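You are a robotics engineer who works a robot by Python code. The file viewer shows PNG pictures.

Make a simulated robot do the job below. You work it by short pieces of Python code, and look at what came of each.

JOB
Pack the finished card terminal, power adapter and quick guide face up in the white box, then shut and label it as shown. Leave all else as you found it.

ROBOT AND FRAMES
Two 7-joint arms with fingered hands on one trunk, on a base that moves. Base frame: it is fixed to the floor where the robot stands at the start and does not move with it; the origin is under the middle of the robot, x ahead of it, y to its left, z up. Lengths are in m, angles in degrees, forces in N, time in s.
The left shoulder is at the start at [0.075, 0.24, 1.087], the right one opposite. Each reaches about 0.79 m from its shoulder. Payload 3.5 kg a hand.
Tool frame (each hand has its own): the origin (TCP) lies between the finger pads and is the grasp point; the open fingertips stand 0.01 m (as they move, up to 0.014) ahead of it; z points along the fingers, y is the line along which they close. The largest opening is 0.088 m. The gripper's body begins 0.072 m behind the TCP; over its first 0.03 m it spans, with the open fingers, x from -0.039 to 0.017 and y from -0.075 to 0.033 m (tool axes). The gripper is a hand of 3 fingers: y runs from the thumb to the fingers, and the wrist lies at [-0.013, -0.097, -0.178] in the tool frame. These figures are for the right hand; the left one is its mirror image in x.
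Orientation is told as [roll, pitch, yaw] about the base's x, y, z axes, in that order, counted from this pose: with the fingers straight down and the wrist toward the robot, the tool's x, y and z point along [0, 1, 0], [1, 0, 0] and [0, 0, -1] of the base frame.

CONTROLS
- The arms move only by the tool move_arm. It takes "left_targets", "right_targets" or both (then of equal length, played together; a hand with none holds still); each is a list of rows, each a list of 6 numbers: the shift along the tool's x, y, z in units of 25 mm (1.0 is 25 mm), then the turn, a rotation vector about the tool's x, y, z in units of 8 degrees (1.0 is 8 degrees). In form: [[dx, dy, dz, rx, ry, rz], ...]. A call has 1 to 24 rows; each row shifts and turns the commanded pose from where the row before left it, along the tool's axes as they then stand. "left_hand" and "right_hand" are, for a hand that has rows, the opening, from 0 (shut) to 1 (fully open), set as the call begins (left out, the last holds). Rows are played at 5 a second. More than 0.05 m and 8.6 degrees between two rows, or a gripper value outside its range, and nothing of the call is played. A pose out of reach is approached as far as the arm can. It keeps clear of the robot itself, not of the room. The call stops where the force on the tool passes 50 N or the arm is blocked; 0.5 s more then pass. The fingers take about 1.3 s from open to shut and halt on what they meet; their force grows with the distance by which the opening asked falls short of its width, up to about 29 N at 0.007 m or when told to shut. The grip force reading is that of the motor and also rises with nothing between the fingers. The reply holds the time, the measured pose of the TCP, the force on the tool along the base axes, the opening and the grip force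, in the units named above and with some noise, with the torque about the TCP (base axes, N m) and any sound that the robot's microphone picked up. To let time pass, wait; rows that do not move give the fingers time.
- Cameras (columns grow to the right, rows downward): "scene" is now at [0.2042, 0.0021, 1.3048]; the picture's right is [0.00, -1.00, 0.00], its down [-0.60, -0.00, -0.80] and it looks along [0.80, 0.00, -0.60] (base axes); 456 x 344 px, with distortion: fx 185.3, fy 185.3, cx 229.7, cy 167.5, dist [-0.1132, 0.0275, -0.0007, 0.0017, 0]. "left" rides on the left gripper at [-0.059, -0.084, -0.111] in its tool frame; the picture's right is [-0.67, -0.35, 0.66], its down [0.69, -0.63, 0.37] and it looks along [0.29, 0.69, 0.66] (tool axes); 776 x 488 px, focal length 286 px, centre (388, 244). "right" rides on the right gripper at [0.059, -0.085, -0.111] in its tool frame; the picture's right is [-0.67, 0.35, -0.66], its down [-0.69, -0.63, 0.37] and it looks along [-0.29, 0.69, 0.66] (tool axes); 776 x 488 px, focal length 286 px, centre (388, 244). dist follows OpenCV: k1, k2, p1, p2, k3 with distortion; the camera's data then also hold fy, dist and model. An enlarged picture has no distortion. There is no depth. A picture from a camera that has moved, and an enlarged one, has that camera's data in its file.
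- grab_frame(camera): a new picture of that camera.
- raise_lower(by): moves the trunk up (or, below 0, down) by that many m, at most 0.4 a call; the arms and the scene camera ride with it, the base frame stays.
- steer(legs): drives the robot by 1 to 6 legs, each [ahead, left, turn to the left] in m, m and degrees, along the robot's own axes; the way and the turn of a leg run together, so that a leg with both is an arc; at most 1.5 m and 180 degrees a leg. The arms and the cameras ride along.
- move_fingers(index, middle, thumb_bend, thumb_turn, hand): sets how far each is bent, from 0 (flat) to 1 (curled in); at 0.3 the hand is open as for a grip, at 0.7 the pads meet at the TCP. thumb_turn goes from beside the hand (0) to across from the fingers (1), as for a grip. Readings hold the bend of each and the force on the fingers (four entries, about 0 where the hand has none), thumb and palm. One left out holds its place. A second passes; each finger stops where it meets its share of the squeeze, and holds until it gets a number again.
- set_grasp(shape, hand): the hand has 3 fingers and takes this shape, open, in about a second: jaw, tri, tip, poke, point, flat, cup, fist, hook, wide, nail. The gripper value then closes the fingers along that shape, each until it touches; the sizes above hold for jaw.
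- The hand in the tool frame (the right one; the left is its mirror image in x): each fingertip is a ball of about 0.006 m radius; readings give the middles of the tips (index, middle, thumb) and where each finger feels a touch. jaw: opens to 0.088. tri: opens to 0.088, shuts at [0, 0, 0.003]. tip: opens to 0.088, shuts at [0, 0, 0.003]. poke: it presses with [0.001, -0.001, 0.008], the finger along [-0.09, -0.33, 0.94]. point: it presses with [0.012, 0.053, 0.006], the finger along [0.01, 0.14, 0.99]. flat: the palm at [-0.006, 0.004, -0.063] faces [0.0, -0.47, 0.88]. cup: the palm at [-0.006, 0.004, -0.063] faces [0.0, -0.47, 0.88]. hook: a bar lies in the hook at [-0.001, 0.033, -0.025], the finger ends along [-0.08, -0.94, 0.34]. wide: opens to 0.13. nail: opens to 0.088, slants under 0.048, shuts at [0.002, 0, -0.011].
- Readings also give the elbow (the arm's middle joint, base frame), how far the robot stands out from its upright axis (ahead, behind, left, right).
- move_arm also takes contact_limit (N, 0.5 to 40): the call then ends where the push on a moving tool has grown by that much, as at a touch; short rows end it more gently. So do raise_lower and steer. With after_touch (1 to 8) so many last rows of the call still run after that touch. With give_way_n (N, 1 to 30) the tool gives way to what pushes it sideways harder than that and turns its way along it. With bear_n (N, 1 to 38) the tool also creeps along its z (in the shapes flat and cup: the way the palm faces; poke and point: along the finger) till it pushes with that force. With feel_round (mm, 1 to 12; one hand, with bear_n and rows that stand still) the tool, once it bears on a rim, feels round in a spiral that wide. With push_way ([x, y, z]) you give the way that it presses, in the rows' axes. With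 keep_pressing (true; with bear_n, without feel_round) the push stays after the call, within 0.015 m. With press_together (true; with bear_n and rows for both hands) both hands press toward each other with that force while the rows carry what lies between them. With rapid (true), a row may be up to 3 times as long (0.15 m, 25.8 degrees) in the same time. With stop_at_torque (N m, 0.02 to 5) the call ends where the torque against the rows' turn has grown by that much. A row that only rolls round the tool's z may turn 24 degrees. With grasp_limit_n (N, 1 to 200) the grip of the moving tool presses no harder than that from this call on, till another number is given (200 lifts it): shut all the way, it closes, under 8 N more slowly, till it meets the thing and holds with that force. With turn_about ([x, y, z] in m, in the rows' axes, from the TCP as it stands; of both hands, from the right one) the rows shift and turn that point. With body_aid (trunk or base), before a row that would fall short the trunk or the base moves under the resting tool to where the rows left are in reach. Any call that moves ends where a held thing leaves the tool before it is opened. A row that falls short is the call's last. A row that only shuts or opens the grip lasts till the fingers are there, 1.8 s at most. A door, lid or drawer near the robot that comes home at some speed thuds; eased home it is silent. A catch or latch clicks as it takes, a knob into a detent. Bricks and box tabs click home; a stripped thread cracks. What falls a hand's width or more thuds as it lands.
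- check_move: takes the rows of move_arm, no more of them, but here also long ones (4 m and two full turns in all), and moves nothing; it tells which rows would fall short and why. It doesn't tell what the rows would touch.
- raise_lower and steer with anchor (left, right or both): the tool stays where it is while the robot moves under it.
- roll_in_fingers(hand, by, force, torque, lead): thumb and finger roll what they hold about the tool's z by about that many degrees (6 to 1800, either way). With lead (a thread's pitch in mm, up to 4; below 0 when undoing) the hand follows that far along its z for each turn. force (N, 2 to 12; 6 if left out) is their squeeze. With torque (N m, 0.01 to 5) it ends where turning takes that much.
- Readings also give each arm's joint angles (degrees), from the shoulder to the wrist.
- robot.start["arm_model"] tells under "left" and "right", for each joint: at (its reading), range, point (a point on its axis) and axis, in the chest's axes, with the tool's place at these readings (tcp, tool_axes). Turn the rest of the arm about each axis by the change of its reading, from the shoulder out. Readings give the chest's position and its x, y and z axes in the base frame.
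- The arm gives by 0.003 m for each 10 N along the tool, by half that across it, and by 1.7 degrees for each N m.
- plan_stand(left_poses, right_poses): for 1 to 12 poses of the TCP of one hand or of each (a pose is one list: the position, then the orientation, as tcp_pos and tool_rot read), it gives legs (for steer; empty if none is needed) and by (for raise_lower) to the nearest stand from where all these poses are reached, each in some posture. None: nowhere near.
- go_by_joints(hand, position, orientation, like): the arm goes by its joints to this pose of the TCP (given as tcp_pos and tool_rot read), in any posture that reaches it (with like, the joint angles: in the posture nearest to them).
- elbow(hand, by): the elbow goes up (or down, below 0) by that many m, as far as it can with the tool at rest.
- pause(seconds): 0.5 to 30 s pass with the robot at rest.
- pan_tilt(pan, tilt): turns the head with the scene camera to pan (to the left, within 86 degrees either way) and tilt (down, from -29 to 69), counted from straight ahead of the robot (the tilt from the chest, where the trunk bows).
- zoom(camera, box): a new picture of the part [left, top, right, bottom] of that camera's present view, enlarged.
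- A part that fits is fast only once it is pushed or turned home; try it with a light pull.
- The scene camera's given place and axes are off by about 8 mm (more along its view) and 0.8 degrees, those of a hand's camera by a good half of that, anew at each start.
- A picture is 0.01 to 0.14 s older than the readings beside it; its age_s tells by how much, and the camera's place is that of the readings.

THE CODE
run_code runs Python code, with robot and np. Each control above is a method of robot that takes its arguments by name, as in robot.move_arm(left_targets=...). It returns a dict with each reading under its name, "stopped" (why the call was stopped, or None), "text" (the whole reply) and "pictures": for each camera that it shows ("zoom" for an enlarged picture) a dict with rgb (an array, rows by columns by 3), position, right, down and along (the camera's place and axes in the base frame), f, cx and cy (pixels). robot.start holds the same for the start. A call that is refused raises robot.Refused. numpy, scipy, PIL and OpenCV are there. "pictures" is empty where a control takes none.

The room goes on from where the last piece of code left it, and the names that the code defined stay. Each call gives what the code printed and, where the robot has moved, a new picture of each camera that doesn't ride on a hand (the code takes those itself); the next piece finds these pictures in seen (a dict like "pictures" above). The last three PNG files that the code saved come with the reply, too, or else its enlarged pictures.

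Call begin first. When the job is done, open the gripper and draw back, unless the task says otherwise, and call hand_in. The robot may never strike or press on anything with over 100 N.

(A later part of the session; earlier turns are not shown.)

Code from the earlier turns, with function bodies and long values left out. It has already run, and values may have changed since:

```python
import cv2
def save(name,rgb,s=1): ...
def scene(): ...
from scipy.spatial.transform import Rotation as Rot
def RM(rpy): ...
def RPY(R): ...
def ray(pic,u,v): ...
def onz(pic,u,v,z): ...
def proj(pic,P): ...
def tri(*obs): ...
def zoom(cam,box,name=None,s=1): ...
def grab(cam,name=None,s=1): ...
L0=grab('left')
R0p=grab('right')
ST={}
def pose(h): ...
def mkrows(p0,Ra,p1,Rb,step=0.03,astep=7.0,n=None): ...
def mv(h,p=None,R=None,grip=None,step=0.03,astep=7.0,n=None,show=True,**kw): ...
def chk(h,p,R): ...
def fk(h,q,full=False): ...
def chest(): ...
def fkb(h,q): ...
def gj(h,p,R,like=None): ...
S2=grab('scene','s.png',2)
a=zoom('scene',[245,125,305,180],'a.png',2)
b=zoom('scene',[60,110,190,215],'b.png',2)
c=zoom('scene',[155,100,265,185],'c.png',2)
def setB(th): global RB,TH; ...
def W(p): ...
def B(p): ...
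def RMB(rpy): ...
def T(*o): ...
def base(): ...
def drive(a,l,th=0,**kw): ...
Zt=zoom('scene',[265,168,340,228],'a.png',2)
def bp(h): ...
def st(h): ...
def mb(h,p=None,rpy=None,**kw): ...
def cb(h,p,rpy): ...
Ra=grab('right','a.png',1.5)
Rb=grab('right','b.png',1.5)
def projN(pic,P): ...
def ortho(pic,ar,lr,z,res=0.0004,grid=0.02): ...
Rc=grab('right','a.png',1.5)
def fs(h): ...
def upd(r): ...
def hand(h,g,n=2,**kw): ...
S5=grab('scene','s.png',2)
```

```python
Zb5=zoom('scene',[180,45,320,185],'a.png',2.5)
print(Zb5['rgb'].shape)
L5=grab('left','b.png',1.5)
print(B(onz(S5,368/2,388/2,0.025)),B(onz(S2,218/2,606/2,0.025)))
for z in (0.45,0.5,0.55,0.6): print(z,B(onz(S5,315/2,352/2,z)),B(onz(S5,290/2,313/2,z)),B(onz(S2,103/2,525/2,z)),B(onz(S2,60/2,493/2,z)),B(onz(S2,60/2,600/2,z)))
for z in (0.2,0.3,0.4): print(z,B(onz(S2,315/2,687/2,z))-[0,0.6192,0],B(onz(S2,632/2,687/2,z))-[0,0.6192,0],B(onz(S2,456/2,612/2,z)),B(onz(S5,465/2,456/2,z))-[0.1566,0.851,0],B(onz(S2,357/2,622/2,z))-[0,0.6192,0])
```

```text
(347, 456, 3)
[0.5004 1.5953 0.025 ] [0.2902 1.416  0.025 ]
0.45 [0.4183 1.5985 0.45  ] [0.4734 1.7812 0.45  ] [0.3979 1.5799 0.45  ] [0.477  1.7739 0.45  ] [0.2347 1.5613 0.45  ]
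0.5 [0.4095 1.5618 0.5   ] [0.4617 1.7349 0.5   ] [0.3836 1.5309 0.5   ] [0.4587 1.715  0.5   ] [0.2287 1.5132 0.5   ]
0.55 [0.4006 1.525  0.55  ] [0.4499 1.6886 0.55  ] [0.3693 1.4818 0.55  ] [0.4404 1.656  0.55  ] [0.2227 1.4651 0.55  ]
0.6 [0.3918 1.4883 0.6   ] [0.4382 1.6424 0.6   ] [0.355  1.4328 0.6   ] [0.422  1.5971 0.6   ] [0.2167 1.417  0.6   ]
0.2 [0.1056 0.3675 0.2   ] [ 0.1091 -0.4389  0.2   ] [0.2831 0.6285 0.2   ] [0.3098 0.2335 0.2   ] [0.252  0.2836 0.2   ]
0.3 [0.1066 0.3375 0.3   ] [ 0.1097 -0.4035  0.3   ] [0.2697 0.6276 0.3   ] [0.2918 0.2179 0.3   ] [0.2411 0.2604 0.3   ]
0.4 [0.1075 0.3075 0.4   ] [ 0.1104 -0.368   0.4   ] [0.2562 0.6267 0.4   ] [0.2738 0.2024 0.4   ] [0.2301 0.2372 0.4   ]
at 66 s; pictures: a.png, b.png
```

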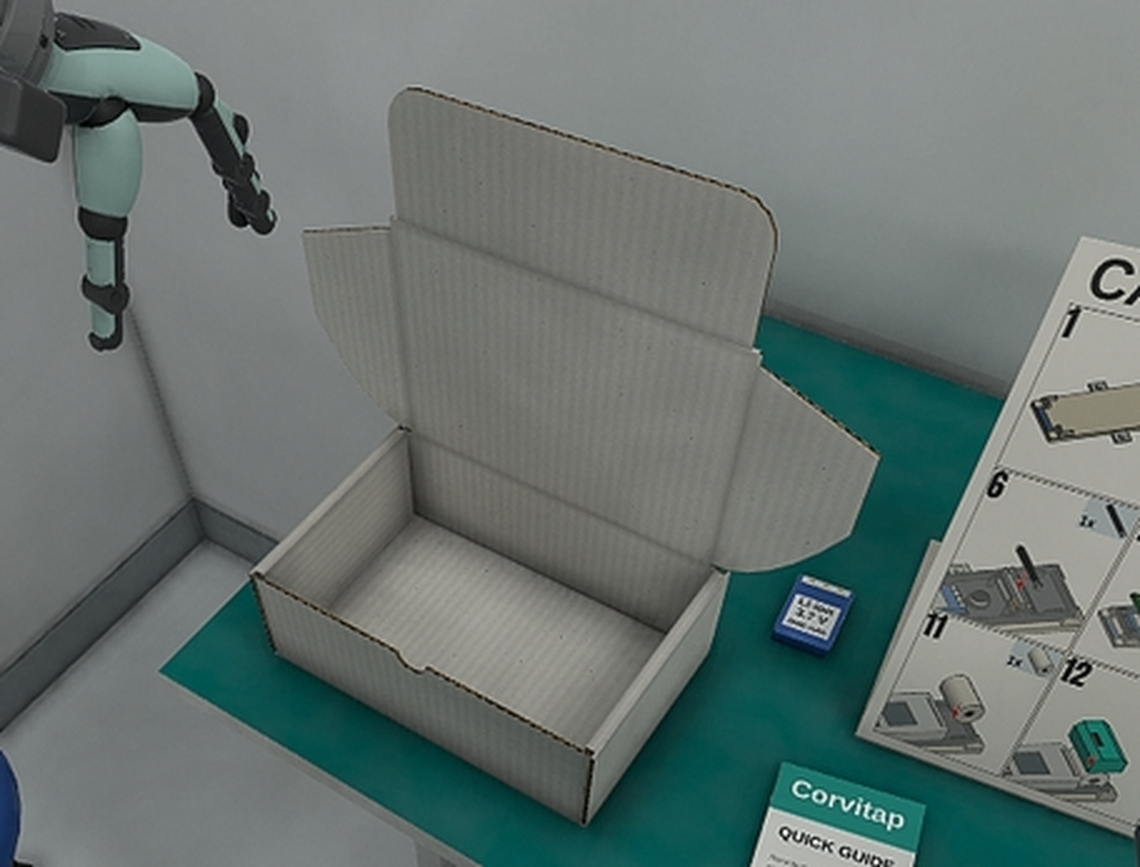

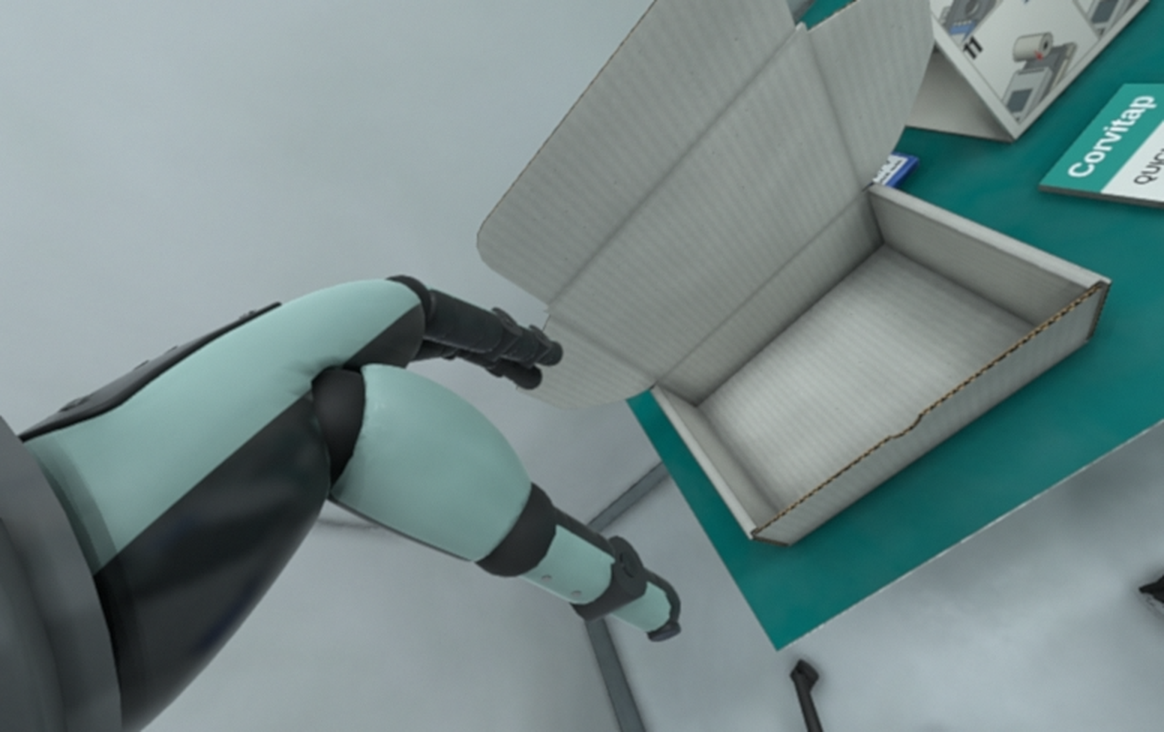

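```python
Zb2=b
def TT(nm,*o):
    P,e=T(*[(p,u/s,v/s) for p,s,u,v in o]);print(nm,P,e);return P
for nm,z5,l5,b2 in [('tFL',(251,575),(752,538),(96,541)),('tFR',(595,755),(1110,283),(503,541)),('bFR',(586,825),(1089,340),(548,617)),('bFL',(275,652),(788,546),(178,616)),('tBR',(728,572),(875,183),(597,362)),('tBL',(402,428),(652,388),(252,360)),('iBL',(415,514),(697,408),(314,439)),('lidR',(760,351),(802,25),(493,179)),('lidL',(392,216),(548,305),(128,178)),('wRt',(879,457),None,(624,220)),('wRb',(851,534),None,(648,288)),('tuckL',(412,88),(480,232),(78,68)),('tuckR',(742,188),None,(403,68)),('benchcorner',(160,670),(778,651),None)]:
    o=[(Zb5,2.5,*z5)]
    if l5:o.append((L5,1.5,*l5))
    if b2:o.append((Zb2,2,*b2))
    TT(nm,*o)
```

```text
tFL [0.5579 1.295  0.862 ] [0.0044, 0.0055, 0.003]
tFR [0.5505 1.0239 0.8763] [0.0076, 0.0049, 0.0048]
bFR [0.5506 1.0244 0.793 ] [0.0066, 0.0042, 0.0036]
bFL [0.5587 1.2941 0.7766] [0.0049, 0.0058, 0.0033]
tBR [0.7181 1.023  0.8764] [0.0061, 0.0022, 0.0045]
tBL [0.7335 1.2945 0.86  ] [0.0018, 0.0008, 0.0011]
iBL [0.7265 1.2841 0.7812] [0.0033, 0.0013, 0.0021]
lidR [0.717  1.0357 1.0396] [0.006, 0.004, 0.0068]
lidL [0.7289 1.2801 1.0316] [0.0032, 0.0054, 0.0055]
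wRt [0.7382 0.9702 0.9879] [0.0015, 0.0015]
wRb [0.7328 0.9683 0.9338] [0.0024, 0.0024]
tuckL [0.7281 1.2607 1.1109] [0.0018, 0.0071, 0.0061]
tuckR [0.7581 1.0838 1.0913] [0.0022, 0.0022]
benchcorner [0.4939 1.3487 0.7942] [0.0054, 0.0054]
at 66 s; pictures: none, as the robot has not moved
```

```python
CAL=[]
def zoomat(cam,pic,P,half,name=None,s=1):
    u,v=proj(pic,W(P));H,Wd=pic['rgb'].shape[:2]
    if (W(P)-pic['position'])@pic['along']<0.03: return None
    hw=half;hh=half*H/Wd
    if not(hw*0.3<u<Wd-hw*0.3 and hh*0.3<v<H-hh*0.3): return None
    u=np.clip(u,hw,Wd-hw);v=np.clip(v,hh,H-hh)
    return zoom(cam,[u-hw,v-hh,u+hw,v+hh],name,s)
TG={'b1':[0.79,0.72,0.93],'guide':[0.6,0.88,0.8],'label':[0.56,0.42,0.87],'b2':[0.88,0.14,0.93]}
mb('right',[0.52,0.55,1.02],[0,0,10],step=0.015,astep=4)
def scal(pts):
  for pan,tilt in pts:
    upd(robot.pan_tilt(pan=pan,tilt=tilt));S=grab('scene')
    for k,P in TG.items():
        z=zoomat('scene',S,P,55 if k[0]=='b' else 35)
        if z is not None: CAL.append(('scene',k,z,S))
scal([(-50,25),(-20,55),(10,20),(30,45),(-55,55),(-10,35)])
print(len(CAL))
z=CAL[0][2];print({k:v for k,v in z.items() if k!='rgb'},{k:v for k,v in CAL[0][3].items() if k!='rgb'})
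```

```text
right B [0.5186 0.5501 1.0204] rpy [-0.1  0.  10. ] F [-0.1  0.  -4.6] gap 0.0736 gf 29.0 j [  5  72   2 141  84 -92  67] stop None
19
{'position': array([0.0227, 0.8136, 1.454 ]), 'right': array([-0.5511, -0.8328,  0.0531]), 'down': array([-0.4123,  0.2163, -0.885 ]), 'along': array([ 0.7255, -0.5096, -0.4626]), 'f': 636.2, 'cx': 689.8, 'cy': -127.4, 'age_s': 0.03} {'position': array([0.0227, 0.8136, 1.454 ]), 'right': array([-0.5511, -0.8328,  0.0531]), 'down': array([-0.4123,  0.2163, -0.885 ]), 'along': array([ 0.7255, -0.5096, -0.4626]), 'f': 185.3, 'cx': 229.7, 'cy': 167.5, 'fy': 185.3, 'dist': array([-0.1132,  0.0275, -0.0007,  0.0017,  0.    ]), 'model': 'radial', 'age_s': 0.03}
at 79 s; pictures: scene, 117_zoom.png, 118_zoom.png, 119_zoom.png
```

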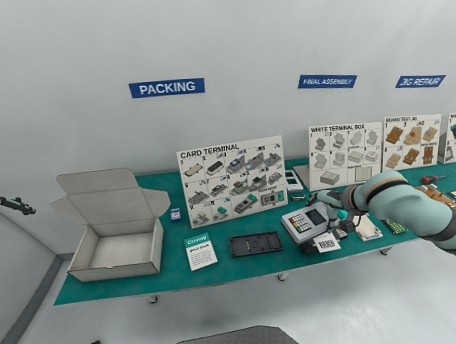

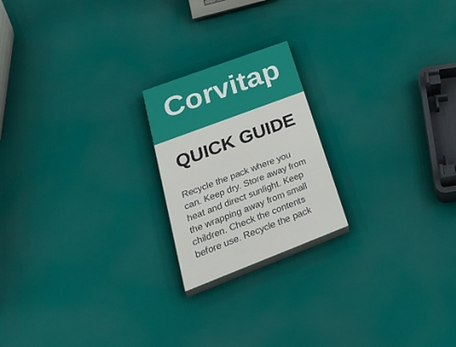

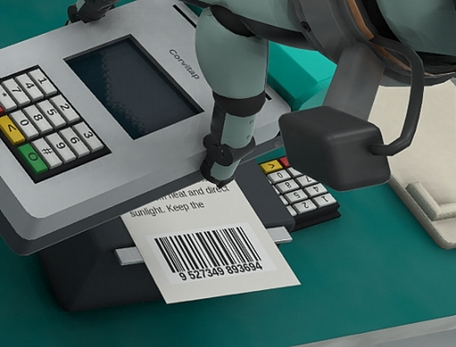

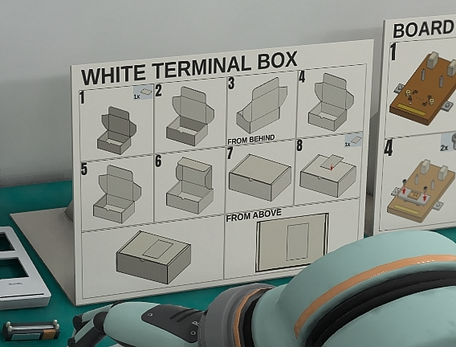

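```python
def hcal(h,poses,keys=('b1','guide')):
  for p,e in poses:
    p0,Ra_=pose(h)
    t=robot.check_move(**{h+'_targets':mkrows(p0,Ra_,W(p),RMB(e),n=8)})['text']
    if not t.startswith('every'): print('skip',p,e,t[:150]);continue
    mb(h,p,e);upd(robot.pause(seconds=0.5));S=grab(h)
    for k in keys:
        P=TG[k];d=np.linalg.norm(W(P)-S['position'])
        z=zoomat(h,S,P,min(300,(0.25 if k[0]=='b' else 0.13)/d*286*1.1))
        if z is not None: CAL.append((h,k,z,S))
hcal('left',[([0.56,1.05,1.1],[0,0,-30]),([0.56,0.95,1.05],[0,0,-70]),([0.58,0.9,1.1],[-25,0,-60]),([0.58,0.95,1.0],[20,0,-40]),([0.58,0.85,1.05],[0,-25,-20]),([0.56,1.0,1.0],[0,15,-60]),([0.55,1.22,1.1],[0,0,-10])])
print(len(CAL));fs('right')
```

```text
left B [0.5596 1.0513 1.1004] rpy [ -0.1   0.  -30.2] F [0.3 0.1 0.3] gap 0.0876 gf 0.0 j [ 51  77 -29 135 101 -88  64] stop None
left B [0.5611 0.9501 1.0513] rpy [  0.   -0.2 -69.9] F [ 0.5 -0.3 -0.2] gap 0.0876 gf 0.1 j [ 53  54 -36 123 106 -88  25] stop None
left B [0.5789 0.9012 1.1002] rpy [-25.   0. -60.] F [-1.  -0.   1.1] gap 0.0876 gf 0.0 j [ 62  48 -38 106 123 -87  37] stop None
left B [0.5812 0.9481 0.9991] rpy [ 20.3   0.1 -39.8] F [ 0.2  0.2 -1.2] gap 0.0876 gf 0.0 j [  59   49  -59  132   68 -105   74] stop None
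left B [0.5782 0.8509 1.0512] rpy [ -0.4 -25.  -20.2] F [0.1 0.4 0.1] gap 0.0876 gf 0.0 j [  54   33  -56  134   44 -112  102] stop None
left B [0.56   1.0008 1.0002] rpy [ -0.1  14.9 -59.7] F [-0.7 -0.3 -0.8] gap 0.0876 gf 0.0 j [ 60  62 -52 121 104 -88  35] stop None
left B [0.5508 1.2201 1.1   ] rpy [  0.1   0.  -10.1] F [-0.2 -0.  -0.4] gap 0.0876 gf 0.0 j [ 38 119 -38 129 103 -44  42] stop None
31
 touch [[0.006, 0.0347, -0.0111], [-0.0092, 0.0365, 0.0039], [-0.0003, -0.0393, -0.0075]] ff [19.6, 10.0, 0.0, 0.0, 30.5, 0.0] tips [[0.0048, 0.0387, 0.0044], [-0.0085, 0.0392, 0.0048], [-0.0002, -0.0435, 0.003]] bend [0.39, 0.4, 0.37, 0.98] tq [0.01, -0.01, 0.0]
at 96 s; pictures: scene, 154_zoom.png, 155_zoom.png, 160_zoom.png
```

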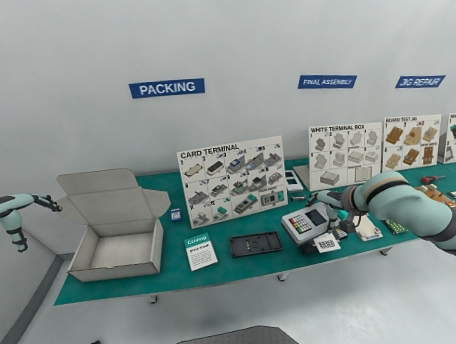

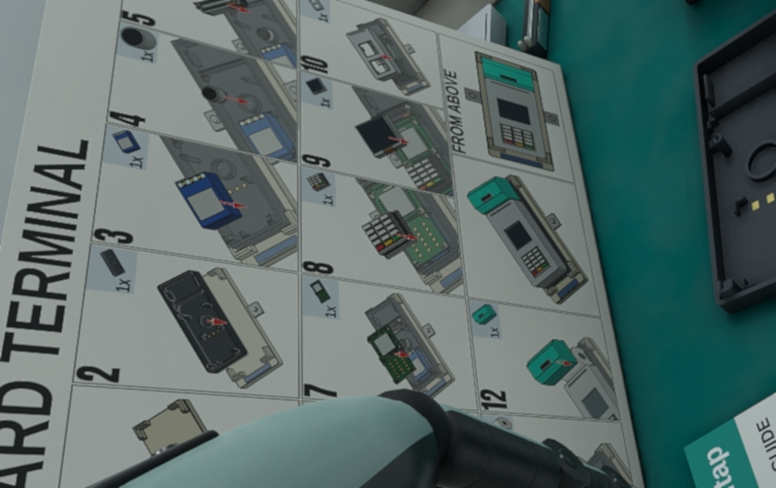

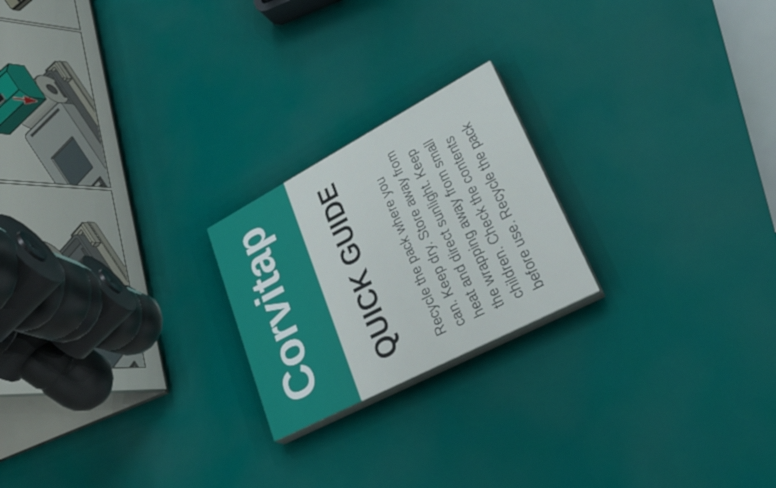

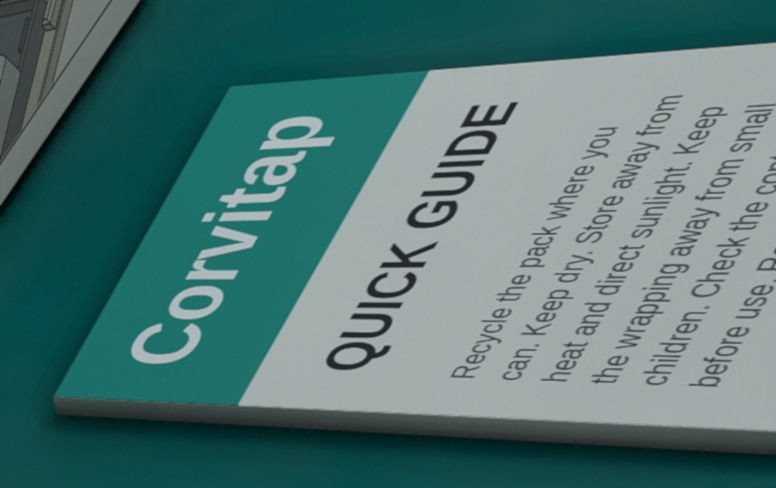

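```python
from scipy.optimize import least_squares
def plane(o,px,py):
    o=W(o);ex=W(px)-o;w=np.linalg.norm(ex);ex/=w;ey=W(py)-o;ey-=ex*(ey@ex);h=np.linalg.norm(ey);ey/=h;return o,ex,ey,w,h
PL={'b1':(plane([0.855,0.927,1.058],[0.896,0.508,1.064],[0.698,0.904,0.8]),0.0005),'b2':(plane([0.951,0.355,1.064],[0.952,-0.065,1.07],[0.808,0.349,0.8]),0.0005),
'guide':(plane([0.68,0.95,0.805],[0.68,0.81,0.805],[0.52,0.95,0.805]),0.00025)}
def rect(pic,k):
    (o,ex,ey,w,h),res=PL[k];X,Y=np.meshgrid(np.arange(-0.02,w+0.02,res),np.arange(-0.02,h+0.02,res))
    P=o+X[...,None]*ex+Y[...,None]*ey;u,v=projN(pic,P)
    g=cv2.cvtColor(cv2.remap(pic['rgb'],u.astype('f4'),v.astype('f4'),cv2.INTER_CUBIC),cv2.COLOR_RGB2GRAY)
    return g
def unrect(pic,k,xy):
    (o,ex,ey,w,h),res=PL[k];P=o+(xy[:,:1]*res-0.02)*ex+(xy[:,1:]*res-0.02)*ey;u,v=projN(pic,P);return np.stack([u,v],1),P
sift=cv2.SIFT_create(4000,contrastThreshold=0.02)
CAL+= [('scene','b1',c,None),('left','b2',L0,None),('right','b2',R0p,None),('right','b2',Ra,None),('right','b2',Rb,None),('right','b2',Rc,None),('right','b1',Ra,None),('right','b1',Rb,None),('scene','guide',Zb2,None)]
def build():
  OBS=[];PTS=[]
  for k in PL:
    it=[x for x in CAL if x[1]==k];gs=[rect(x[2],k) for x in it];ft=[sift.detectAndCompute(g,None) for g in gs]
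    sc=[len(f[0]) if it[i][0]=='scene' else 0 for i,f in enumerate(ft)];ri=int(np.argmax(sc))
    kp0,d0=ft[ri];xy0=np.array([q.pt for q in kp0]);tr={}
    for i,(kp,d) in enumerate(ft):
        if i==ri or d is None or len(kp)<10: continue
        xy=np.array([q.pt for q in kp]);ms=[m for m,n in cv2.BFMatcher().knnMatch(d0,d,k=2) if m.distance<0.8*n.distance and np.linalg.norm(xy0[m.queryIdx]-xy[m.trainIdx])*PL[k][1]<0.05]
        if len(ms)<12: print(k,i,it[i][0],'few');continue
        A=xy0[[m.queryIdx for m in ms]];Bq=xy[[m.trainIdx for m in ms]]
        H,inl=cv2.findHomography(A,Bq,cv2.RANSAC,2.0);inl=inl.ravel()>0
        if inl.sum()<12: print(k,i,it[i][0],'few inl');continue
        hull=cv2.convexHull(A[inl].astype('f4'));G=[(x,y) for x in range(20,gs[0].shape[1],70) for y in range(20,gs[0].shape[0],70) if cv2.pointPolygonTest(hull,(x,y),False)>0]
        print(k,i,it[i][0],inl.sum(),len(G))
        if not G: continue
        Q=cv2.perspectiveTransform(np.array([G],float),H)[0];uv,_=unrect(it[i][2],k,Q)
        for g,q in zip(G,uv): tr.setdefault(g,[]).append((it[i][0],it[i][2],q))
    for g,l in tr.items():
        if len(l)<2: continue
        uv,P=unrect(it[ri][2],k,np.array([g],float));l.append(('scene',it[ri][2],uv[0]))
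        for cam,pic,q in l:
            o,d=ray(pic,*q);Cm=np.array([pic['right'],pic['down'],pic['along']]).T
            OBS.append((len(PTS),['scene','left','right'].index(cam),o,Cm,Cm.T@d))
        PTS.append(k)
  return OBS,PTS
def solve(OBS,PTS):
    pi=np.array([o[0] for o in OBS]);ci=np.array([o[1] for o in OBS]);O=np.array([o[2] for o in OBS]);C=np.array([o[3] for o in OBS]);D=np.array([o[4] for o in OBS])
    def f(x,ret=False):
        x=x.reshape(3,6);Rr=Rot.from_rotvec(x[:,3:]).as_matrix()
        o=O+np.einsum('nij,nj->ni',C,x[ci,:3]);d=np.einsum('nij,njk,nk->ni',C,Rr[ci],D);d/=np.linalg.norm(d,axis=1)[:,None]
        M=np.eye(3)-d[:,:,None]*d[:,None,:];A=np.zeros((len(PTS),3,3));bb=np.zeros((len(PTS),3))
        np.add.at(A,pi,M);np.add.at(bb,pi,np.einsum('nij,nj->ni',M,o));P=np.linalg.solve(A,bb[...,None])[...,0]
        e=np.einsum('nij,nj->ni',M,P[pi]-o)
        if ret: return P,e,ci
        pr=x/np.array([[.008]*3+[.014]*3,[.005]*3+[.008]*3,[.005]*3+[.008]*3])
        return np.r_[e.ravel()/0.001/4,pr.ravel()]
    s=least_squares(f,np.zeros(18),x_scale=0.01,loss='soft_l1')
    for x in(np.zeros(18),s.x):
        P,e,ci_=f(x,True);print([np.sqrt((e[ci_==c]**2).sum(1).mean()).round(4) for c in range(3) if (ci_==c).any()])
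    print(s.x.reshape(3,6)*[1000,1000,1000,57.3,57.3,57.3]);print(np.sqrt(np.diag(np.linalg.inv(s.jac.T@s.jac))).reshape(3,6)*[1000,1000,1000,57.3,57.3,57.3])
    print('guide z',P[[k=='guide' for k in PTS],2].mean(),P[[k=='guide' for k in PTS],2].std())
    return s.x.reshape(3,6)
OBS,PTS=build();XC=solve(OBS,PTS)
```

```text
b1 1 scene 709 65
b1 2 scene 876 62
b1 3 scene 840 58
b1 4 scene 1216 65
b1 5 scene 645 63
b1 6 left 599 57
b1 7 left 161 37
b1 8 left 132 37
b1 9 left 583 55
b1 10 left 583 60
b1 11 left 533 58
b1 12 scene 561 64
b1 13 right 37 30
b1 14 right 31 27
b2 1 scene 446 73
b2 2 scene 470 73
b2 3 scene 429 86
b2 4 left 132 45
b2 5 right few inl
b2 6 right 28 19
b2 7 right 34 25
b2 8 right 17 20
guide 0 scene 425 29
guide 1 scene 423 30
guide 2 scene 356 29
guide 3 scene 390 28
guide 5 left 298 22
guide 6 left 322 20
guide 7 left 184 17
guide 8 left 274 23
guide 9 left 348 23
guide 10 left 210 14
guide 11 scene 49 24
[np.float64(0.0079), np.float64(0.0051), np.float64(0.0035)]
[np.float64(0.0003), np.float64(0.0007), np.float64(0.0005)]
[[-3.3296  5.7329 -7.7402  0.0437 -0.3114  0.7887]
 [ 3.3871 -1.5893  5.4732 -0.1812  0.2946  0.4041]
 [ 0.0648 -4.7796  5.8058  0.1688 -0.4209  0.3008]]
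[[0.8247 0.9142 0.4878 0.0633 0.0587 0.0302]
 [1.2937 1.1723 0.651  0.1536 0.1432 0.072 ]
 [2.4066 2.7244 1.9465 0.2038 0.2454 0.2601]]
guide z 0.809260454330688 0.0009751311975134952
at 96 s; pictures: none, as the robot has not moved
```

```python
def fix(pic,cam):
    if 'raw' in pic: pic=pic['raw']
    x=XC[['scene','left','right'].index(cam)];Cm=np.array([pic['right'],pic['down'],pic['along']]).T
    U,_,Vt=np.linalg.svd(Cm);Cm=U@Vt
    q=dict(pic);q['raw']=pic;q['cam']=cam;q['position']=np.array(pic['position'])+Cm@x[:3];C2=Cm@Rot.from_rotvec(x[3:]).as_matrix()
    q['right'],q['down'],q['along']=C2.T;return q
def zoom(cam,box,name=None,s=1):
    p=fix(robot.zoom(camera=cam,box=[int(b) for b in box])['pictures']['zoom'],cam)
    if name: save(name,p['rgb'],s)
    return p
def grab(cam,name=None,s=1):
    p=fix(robot.grab_frame(camera=cam)['pictures'][cam],cam)
    if name: save(name,p['rgb'],s)
    return p
for n in ['S0','S1','S2','S3','S4','S5','Zb5','Zb2','Zt','Za','Zl']: globals()[n]=fix(globals()[n],'scene')
Za2=fix(a,'scene') if isinstance(a,dict) else None
L5=fix(L5,'left');L0=fix(L0,'left')
for n in ['Ra','Rb','Rc','Rd','Re','R0p']: globals()[n]=fix(globals()[n],'right')
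for nm,z5,l5,b2 in [('tFL',(251,575),(752,538),(96,541)),('tFR',(595,755),(1110,283),(503,541)),('bFR',(586,825),(1089,340),(548,617)),('bFL',(275,652),(788,546),(178,616)),('tBR',(728,572),(875,183),(597,362)),('tBL',(402,428),(652,388),(252,360)),('iBL',(415,514),(697,408),(314,439)),('lidR',(760,351),(802,25),(493,179)),('lidL',(392,216),(548,305),(128,178)),('wRt',(879,457),None,(624,220)),('wRb',(851,534),None,(648,288)),('tuckL',(412,88),None,(78,68)),('tuckR',(742,188),None,(403,68)),('benchcorner',(160,670),(778,651),None)]:
    o=[(Zb5,2.5,*z5)]
    if l5:o.append((L5,1.5,*l5))
    if b2:o.append((Zb2,2,*b2))
    TT(nm,*o)
TT('scr',(Ra,1.5,330,491),(Rb,1.5,357,485),(Zt,2,519,364));TT('scr',(Ra,1.5,373,444),(Rb,1.5,415,413),(Zt,2,387,370))
print([B(onz(S2,u/2,v/2,0.8)) for u,v in [(128,430),(300,437),(456,440),(700,437),(900,430)]])
save('a.png',np.hstack([ortho(p,(0.53,0.79),(-0.1,0.06),0.833) for p in (Ra,Rc,Zt)]))
```

```text
tFL [0.5462 1.2883 0.8813] [0.0008, 0.0005, 0.0008]
tFR [0.5432 1.0282 0.8818] [0.0014, 0.0008, 0.0007]
bFR [0.5423 1.0289 0.8005] [0.0013, 0.0005, 0.0016]
bFL [0.5473 1.2888 0.7969] [0.0006, 0.0005, 0.0007]
tBR [0.7072 1.0259 0.8829] [0.0005, 0.0005, 0.0001]
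tBL [0.7105 1.2829 0.8839] [0.0017, 0.0007, 0.0014]
iBL [0.7056 1.275  0.8059] [0.001, 0.0008, 0.0008]
lidR [0.7089 1.0379 1.0421] [0.001, 0.0006, 0.001]
lidL [0.7069 1.2687 1.047 ] [0.001, 0.0007, 0.0006]
wRt [0.7076 0.964  1.0085] [0.0006, 0.0006]
wRb [0.7021 0.9627 0.9566] [0.0003, 0.0003]
tuckL [0.7054 1.2472 1.1232] [0.0005, 0.0005]
tuckR [0.7258 1.0708 1.1102] [0.0, 0.0]
benchcorner [0.4901 1.3487 0.7972] [0.0, 0.0]
scr [ 0.6202 -0.0323  0.8329] [0.0012, 0.0009, 0.0005]
scr [0.6197 0.0121 0.8301] [0.0011, 0.0011, 0.0004]
[array([0.4868, 1.337 , 0.8   ]), array([0.4822, 0.9445, 0.8   ]), array([0.4779, 0.6352, 0.8   ]), array([0.4696, 0.1531, 0.8   ]), array([ 0.4661, -0.2904,  0.8   ])]
at 96 s; pictures: a.png
```

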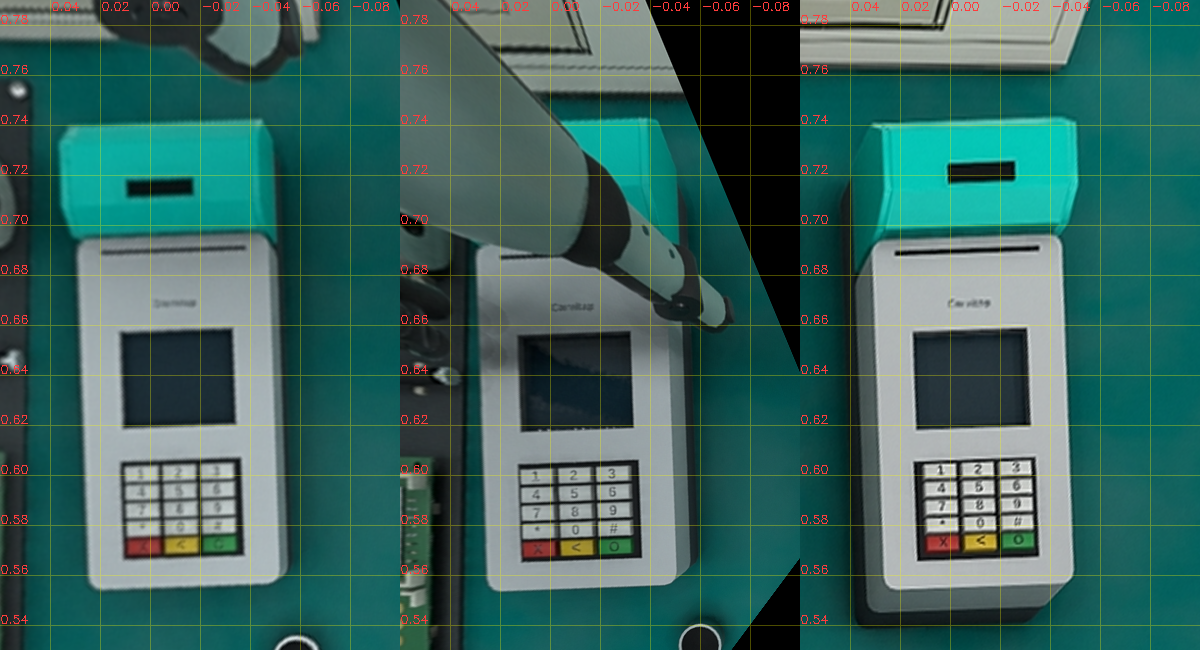

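```python
cb('left',[0.45,1.25,1.02],[0,45,-20])
mb('left',[0.45,1.25,1.02],[0,45,-20])
Lb=grab('left','a.png',1.5)
```

```text
every row is in reach
left fingertips at the last pose, as now bent (base frame): [[0.109, 1.319, 0.984], [0.11, 1.333, 0.983], [0.04, 1.328, 1.055]]
left B [0.4505 1.2499 1.0203] rpy [  0.2  45.  -19.9] F [0.7 0.6 0.4] gap 0.0876 gf 0.0 j [  38   99  -40  121  130 -104   48] stop None
at 98 s; pictures: scene, a.png
```

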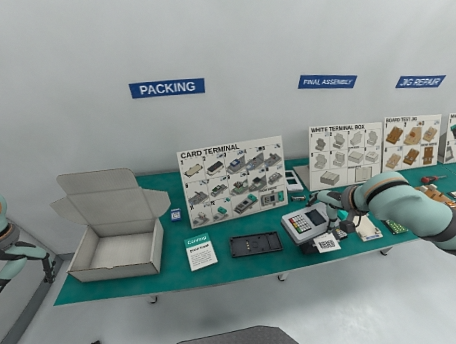

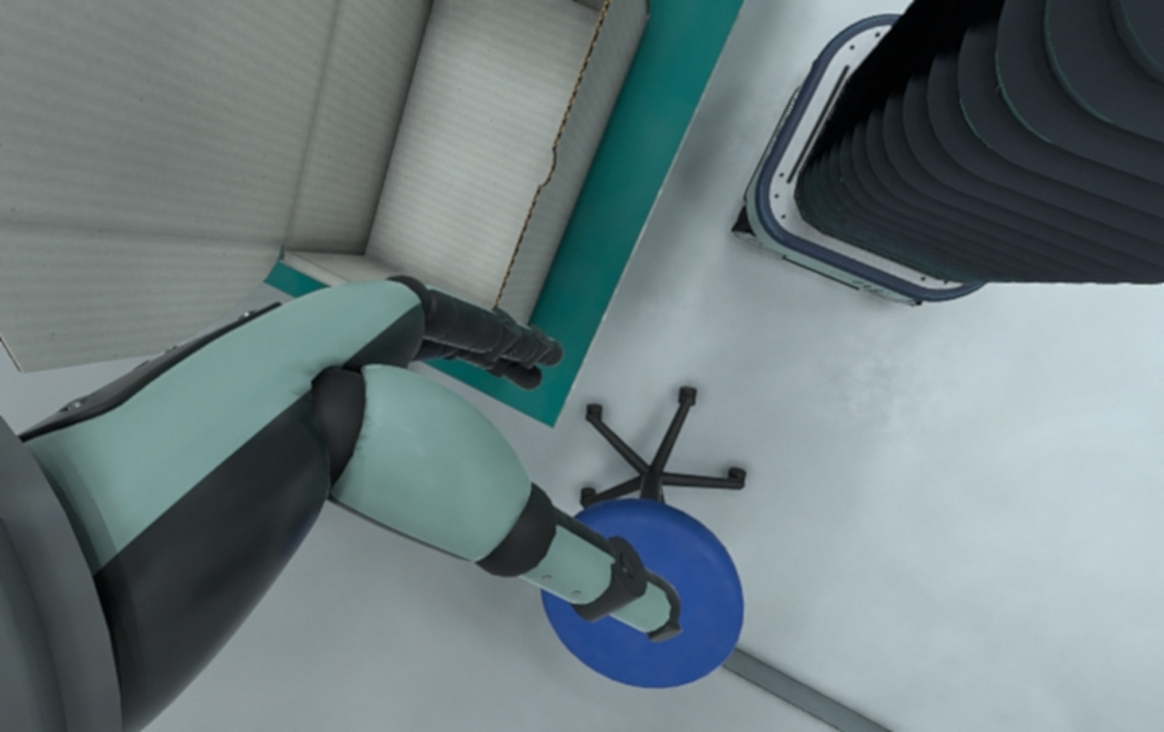

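```python
for nm,u,v in [('basecorner',731,232),('base2',918,305),('wheel',688,388),('wheel2',735,468),('wheel3',594,405)]:
    print(nm,B(onz(Lb,u/1.5,v/1.5,0.02)))
mb('left',[0.52,1.25,1.1],[0,0,-10])
```

```text
basecorner [0.3768 1.0332 0.02  ]
base2 [-0.076   1.0264  0.02  ]
wheel [0.2997 1.4275 0.02  ]
wheel2 [0.0949 1.5724 0.02  ]
wheel3 [0.5074 1.583  0.02  ]
left B [0.5196 1.2493 1.0986] rpy [ -0.2   0.2 -10. ] F [ 0.1 -1.   0. ] gap 0.0876 gf 0.0 j [ 39 130 -48 131 112 -32  25] stop None
at 100 s; pictures: scene
```

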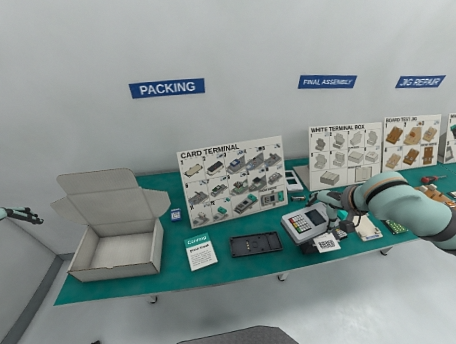

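```python
print(B(onz(Lb,725/1.5,665/1.5,0)),B(onz(S5,378/2,260/2,0)))
print(B(ST['left_elbow']),ST['stands out'])
mb('right',[0.54,0.62,1.02],[0,0,0],step=0.015,astep=4)
drive(0.15,1.14)
print(ST['stands out']);st('right');fs('right')
upd(robot.pan_tilt(pan=0,tilt=48))
S6=grab('scene','s.png',2)
```

```text
[-0.17    2.1561  0.    ] [1.0711 2.0657 0.    ]
[0.1674 1.334  1.3944] [0.425, 0.243, 0.559, 0.601]
right B [0.5401 0.6201 1.0209] rpy [ 0.1  0.  -0.1] F [-0.1 -0.2 -2.4] gap 0.0724 gf 29.3 j [  32   65  -26  143   82 -114  102] stop None
base (array([0.1511, 1.1437]), 0.1999999999999993) None
[0.442, 0.243, 0.56, 0.563]
right B [0.5317 0.9126 1.0214] rpy [ 0.1 -0.2  0.3] F [-0.2 -0.2 -2.9] gap 0.0735 gf 28.7 j [  32   65  -25  143   82 -114  102] stop None
 touch [[0.0054, 0.0344, -0.0103], [-0.0089, 0.0353, 0.0037], [0.0006, -0.0394, -0.0087]] ff [20.1, 9.1, 0.0, 0.0, 30.1, 0.0] tips [[0.0046, 0.0403, 0.0041], [-0.0091, 0.0381, 0.0042], [-0.0015, -0.0443, 0.0016]] bend [0.38, 0.41, 0.37, 0.99] tq [0.05, -0.02, -0.02]
at 106 s; pictures: scene, s.png
```

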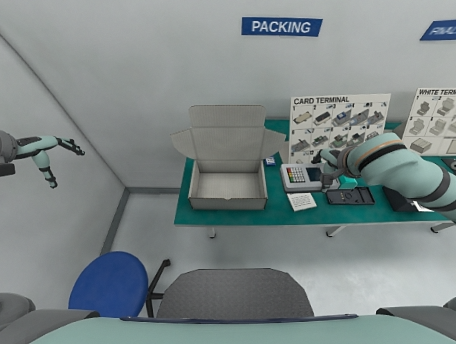

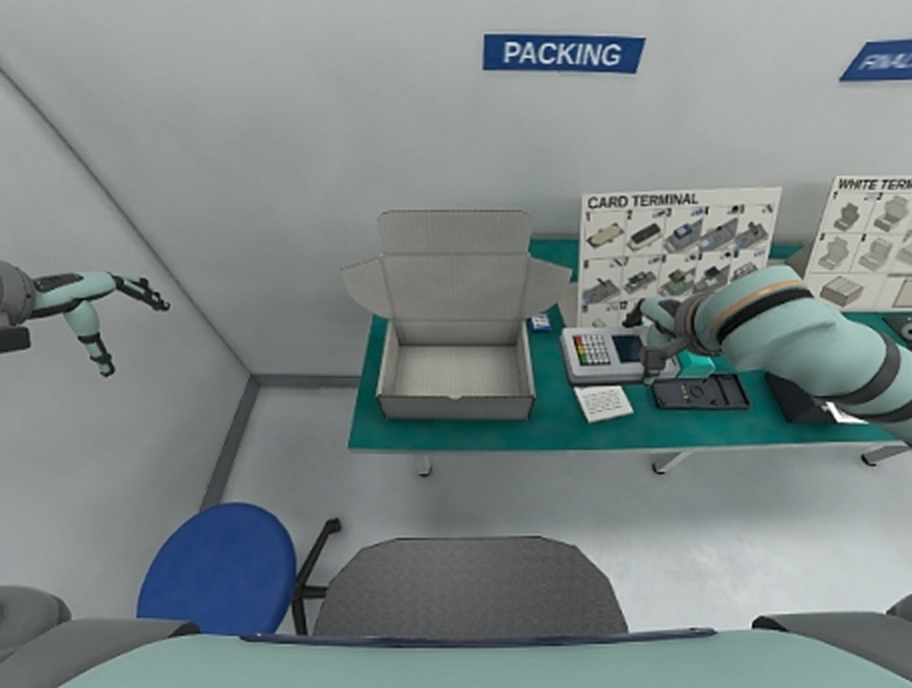

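```python
cb('right',[0.625,1.1485,0.823],[0,0,-0.7])
mb('right',[0.60,1.1485,0.97],[0,0,-0.7],step=0.015)
mb('right',[0.625,1.1485,0.92],[0,0,-0.7],step=0.01)
fs('right')
Rf=grab('right','a.png',1.5)
S=grab('scene');Z=zoomat('scene',S,[0.63,1.157,0.88],60,'b.png',2)
save('c.png',np.hstack([ortho(Rf,(0.52,0.73),(1.0,1.31),0.92+0.012,res=0.0005),ortho(Rf,(0.52,0.73),(1.0,1.31),0.882,res=0.0005)]))
```

```text
every row is in reach
right fingertips at the last pose, as now bent (base frame): [[0.31, 1.294, 0.818], [0.312, 1.281, 0.819], [0.231, 1.266, 0.821]]
right B [0.5991 1.1498 0.9707] rpy [-0.4  0.3 -0.8] F [ 0.1 -0.3 -4.4] gap 0.0736 gf 29.1 j [  59   21  -56  108   70 -129  122] stop None
right B [0.6272 1.1492 0.9203] rpy [ 0.1 -0.1 -0.7] F [-0.1 -1.2 -3.1] gap 0.0738 gf 29.3 j [  57   21  -60  100   58 -113  112] stop None
 touch [[0.0055, 0.0344, -0.0092], [-0.0102, 0.0355, 0.0039], [0.0, -0.0401, -0.0076]] ff [19.8, 8.9, 0.0, 0.1, 29.6, 0.1] tips [[0.0046, 0.0403, 0.0041], [-0.0093, 0.0384, 0.0044], [0.0002, -0.0446, 0.0018]] bend [0.37, 0.41, 0.37, 0.98] tq [-0.04, -0.03, 0.05]
at 112 s; pictures: scene, a.png, b.png, c.png
```

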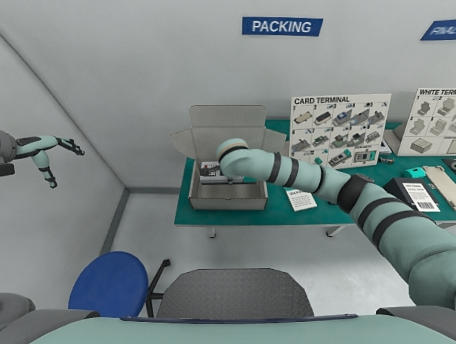

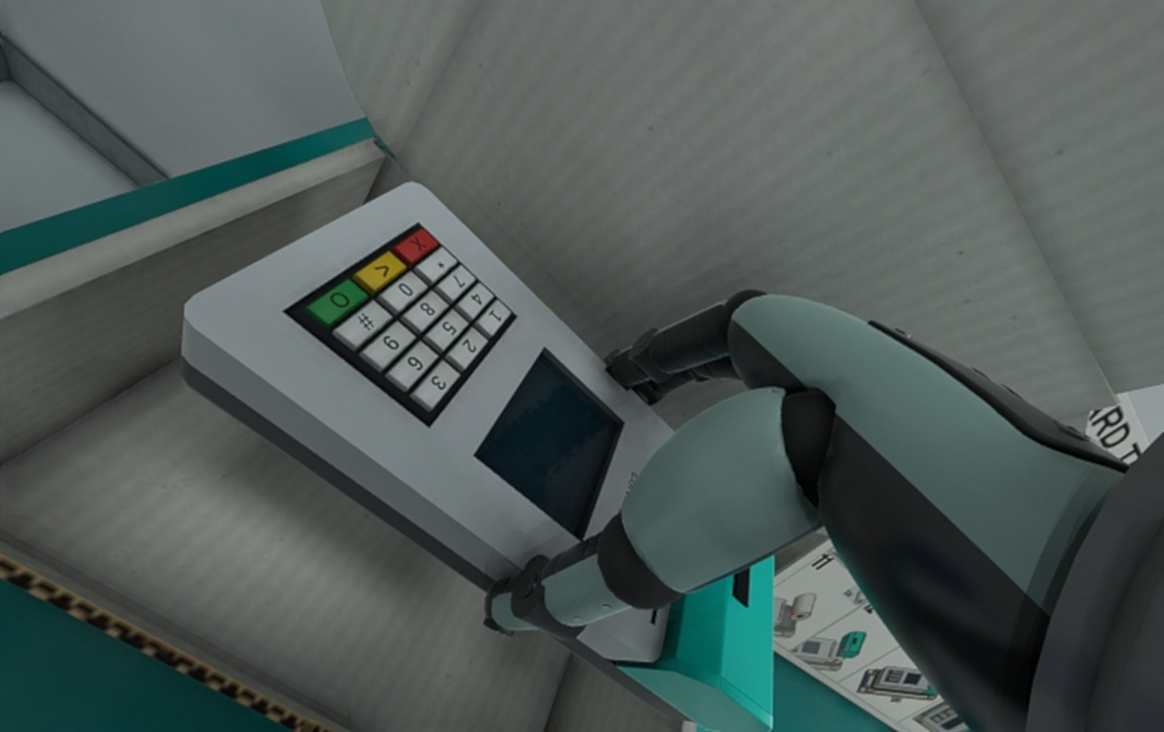

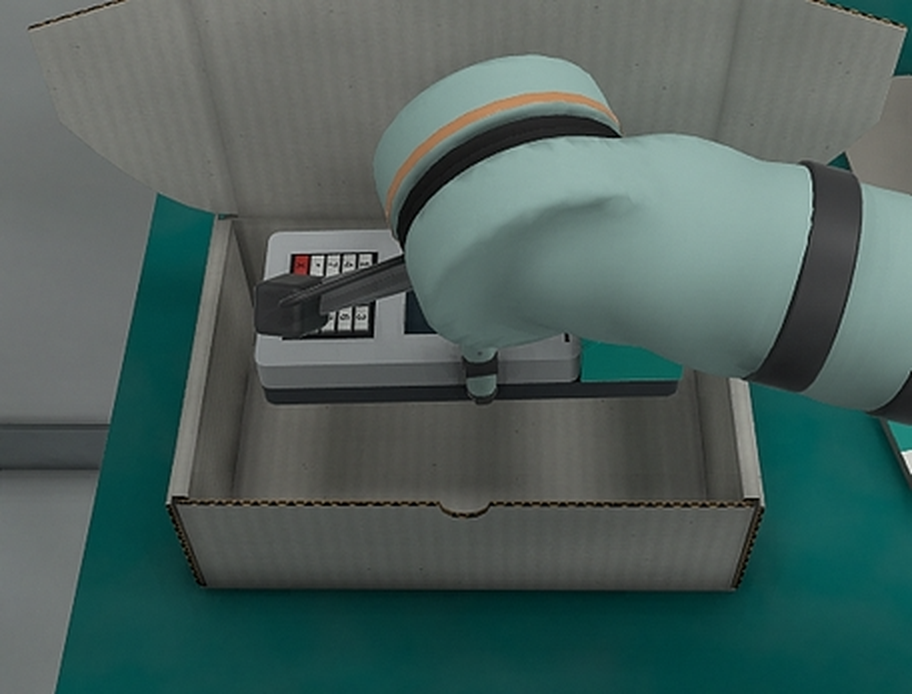

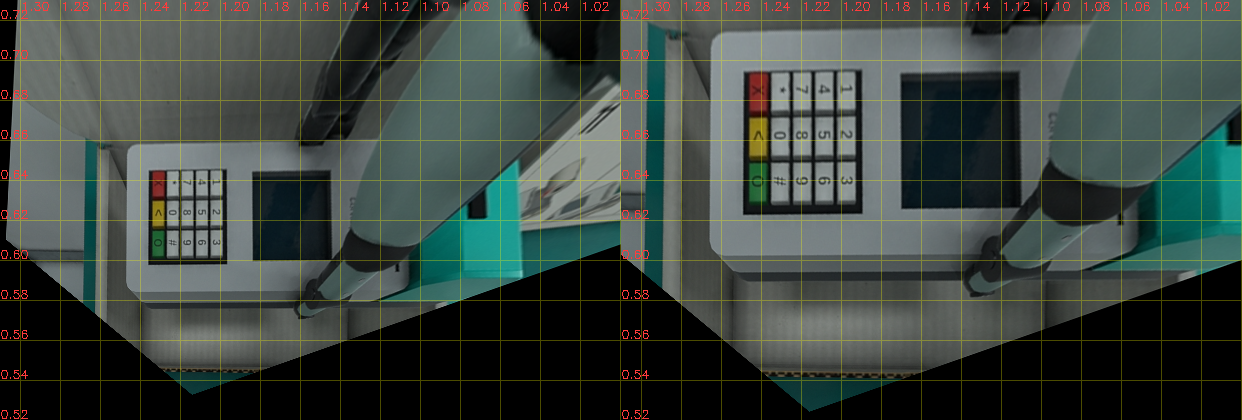

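```python
mb('right',[0.639,1.149,0.90],[0,0,-0.7],step=0.01)
mb('right',[0.639,1.149,0.84],[0,0,-0.7],step=0.005,contact_limit=3)
fs('right')
if not ST['stopped']:
    mb('right',[0.639,1.149,0.815],[0,0,-0.7],step=0.002,contact_limit=4)
    fs('right')
Rf=grab('right','a.png',1.5)
```

```text
right B [0.6383 1.1482 0.8992] rpy [ 0.1 -0.1 -0.7] F [ 0.8 -0.4 -3.6] gap 0.0727 gf 29.3 j [  56   21  -61   96   54 -106  109] stop None
right B [0.639  1.1502 0.8414] rpy [ 0.1 -0.2 -0.7] F [-0.1  0.1 -3.7] gap 0.0728 gf 28.7 j [ 53  19 -66  88  45 -96 106] stop None
 touch [[0.0065, 0.0352, -0.0108], [-0.0099, 0.0346, 0.0037], [-0.0001, -0.04, -0.007]] ff [19.8, 10.3, 0.0, 0.1, 31.1, 0.0] tips [[0.0049, 0.0387, 0.0044], [-0.0098, 0.0373, 0.0042], [-0.0005, -0.0433, 0.0035]] bend [0.39, 0.4, 0.37, 0.99] tq [0.0, -0.04, 0.01]
right B [0.6386 1.1489 0.8238] rpy [ 0.1 -0.2 -0.7] F [ 0.2  0.6 -2.4] gap 0.0727 gf 28.8 j [ 53  18 -68  86  42 -92 106] stop stopped in row 11 (right hand): the force on the tool changed by as much as was asked; the commanded pose now lies on the row's line, as far along as the tool got
 touch [[0.0056, 0.0352, -0.01], [-0.0089, 0.0348, 0.0041], [0.0004, -0.0401, -0.0065]] ff [19.5, 10.4, 0.0, 0.1, 30.6, 0.0] tips [[0.0049, 0.0387, 0.0044], [-0.0098, 0.0373, 0.0042], [-0.0012, -0.043, 0.0025]] bend [0.39, 0.4, 0.37, 0.98] tq [0.03, -0.02, -0.01]
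at 118 s; pictures: scene, a.png
```

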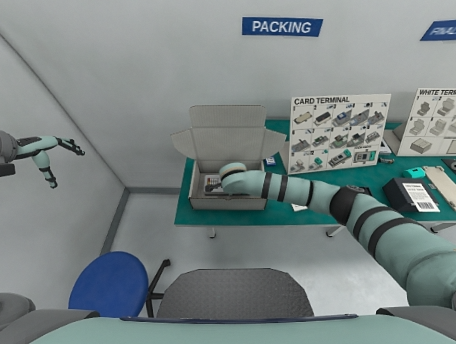

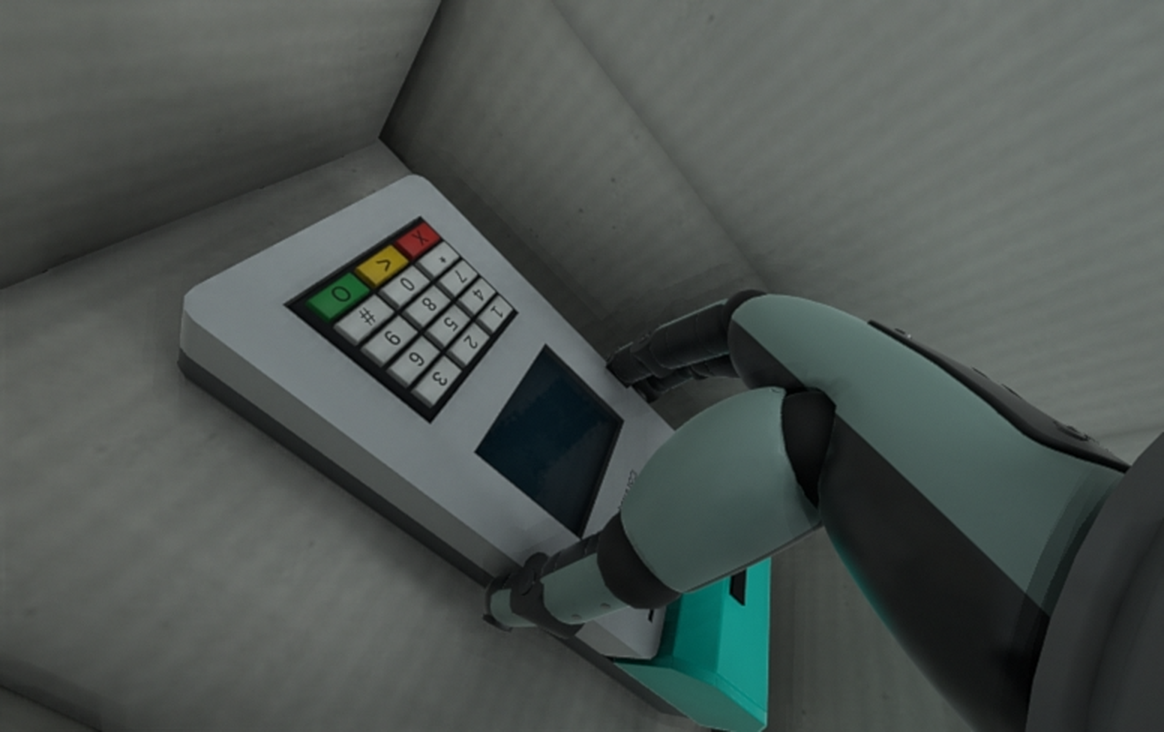

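```python
mb('right',[0.639,1.149,0.8222],[0,0,-0.7],step=0.001)
r=hand('right',1.0,n=4)
mb('right',[0.637,1.149,0.86],[0,0,-0.7],step=0.008,contact_limit=4)
mb('right',[0.61,1.149,0.93],[0,0,-0.7],step=0.015)
Rf=grab('right','a.png',1.5)
save('c.png',ortho(Rf,(0.52,0.73),(1.0,1.31),0.836,res=0.0004))
```

```text
right B [0.6387 1.1492 0.8236] rpy [ 0.1  0.2 -0.7] F [-1.   0.2  0.8] gap 0.0727 gf 28.8 j [ 53  18 -68  85  43 -92 106] stop None
right B [0.6385 1.1489 0.8237] rpy [ 0.1  0.3 -0.7] F [-0.2  0.7 -0.4] gap 0.0851 gf 0.0 j [ 53  18 -67  85  43 -92 106] stop None
 touch None ff [0.0, 0.0, 0.1, 0.0, 0.0, 0.0] tips [[0.0046, 0.049, 0.0024], [-0.0103, 0.0506, 0.0035], [-0.0003, -0.051, 0.0014]] bend [0.31, 0.3, 0.33, 0.97] tq [-0.06, -0.01, 0.01]
right B [0.6372 1.1502 0.858 ] rpy [ 0.1 -0.1 -0.7] F [-0.2  0.8  0. ] gap 0.0851 gf 0.1 j [ 54  19 -64  90  47 -99 107] stop None
right B [0.6122 1.1475 0.9308] rpy [-0.4 -0.2 -0.6] F [-0.5 -0.7  0.7] gap 0.0851 gf 0.1 j [  55   20  -58  104   59 -119  115] stop None
at 125 s; pictures: scene, a.png, c.png
```

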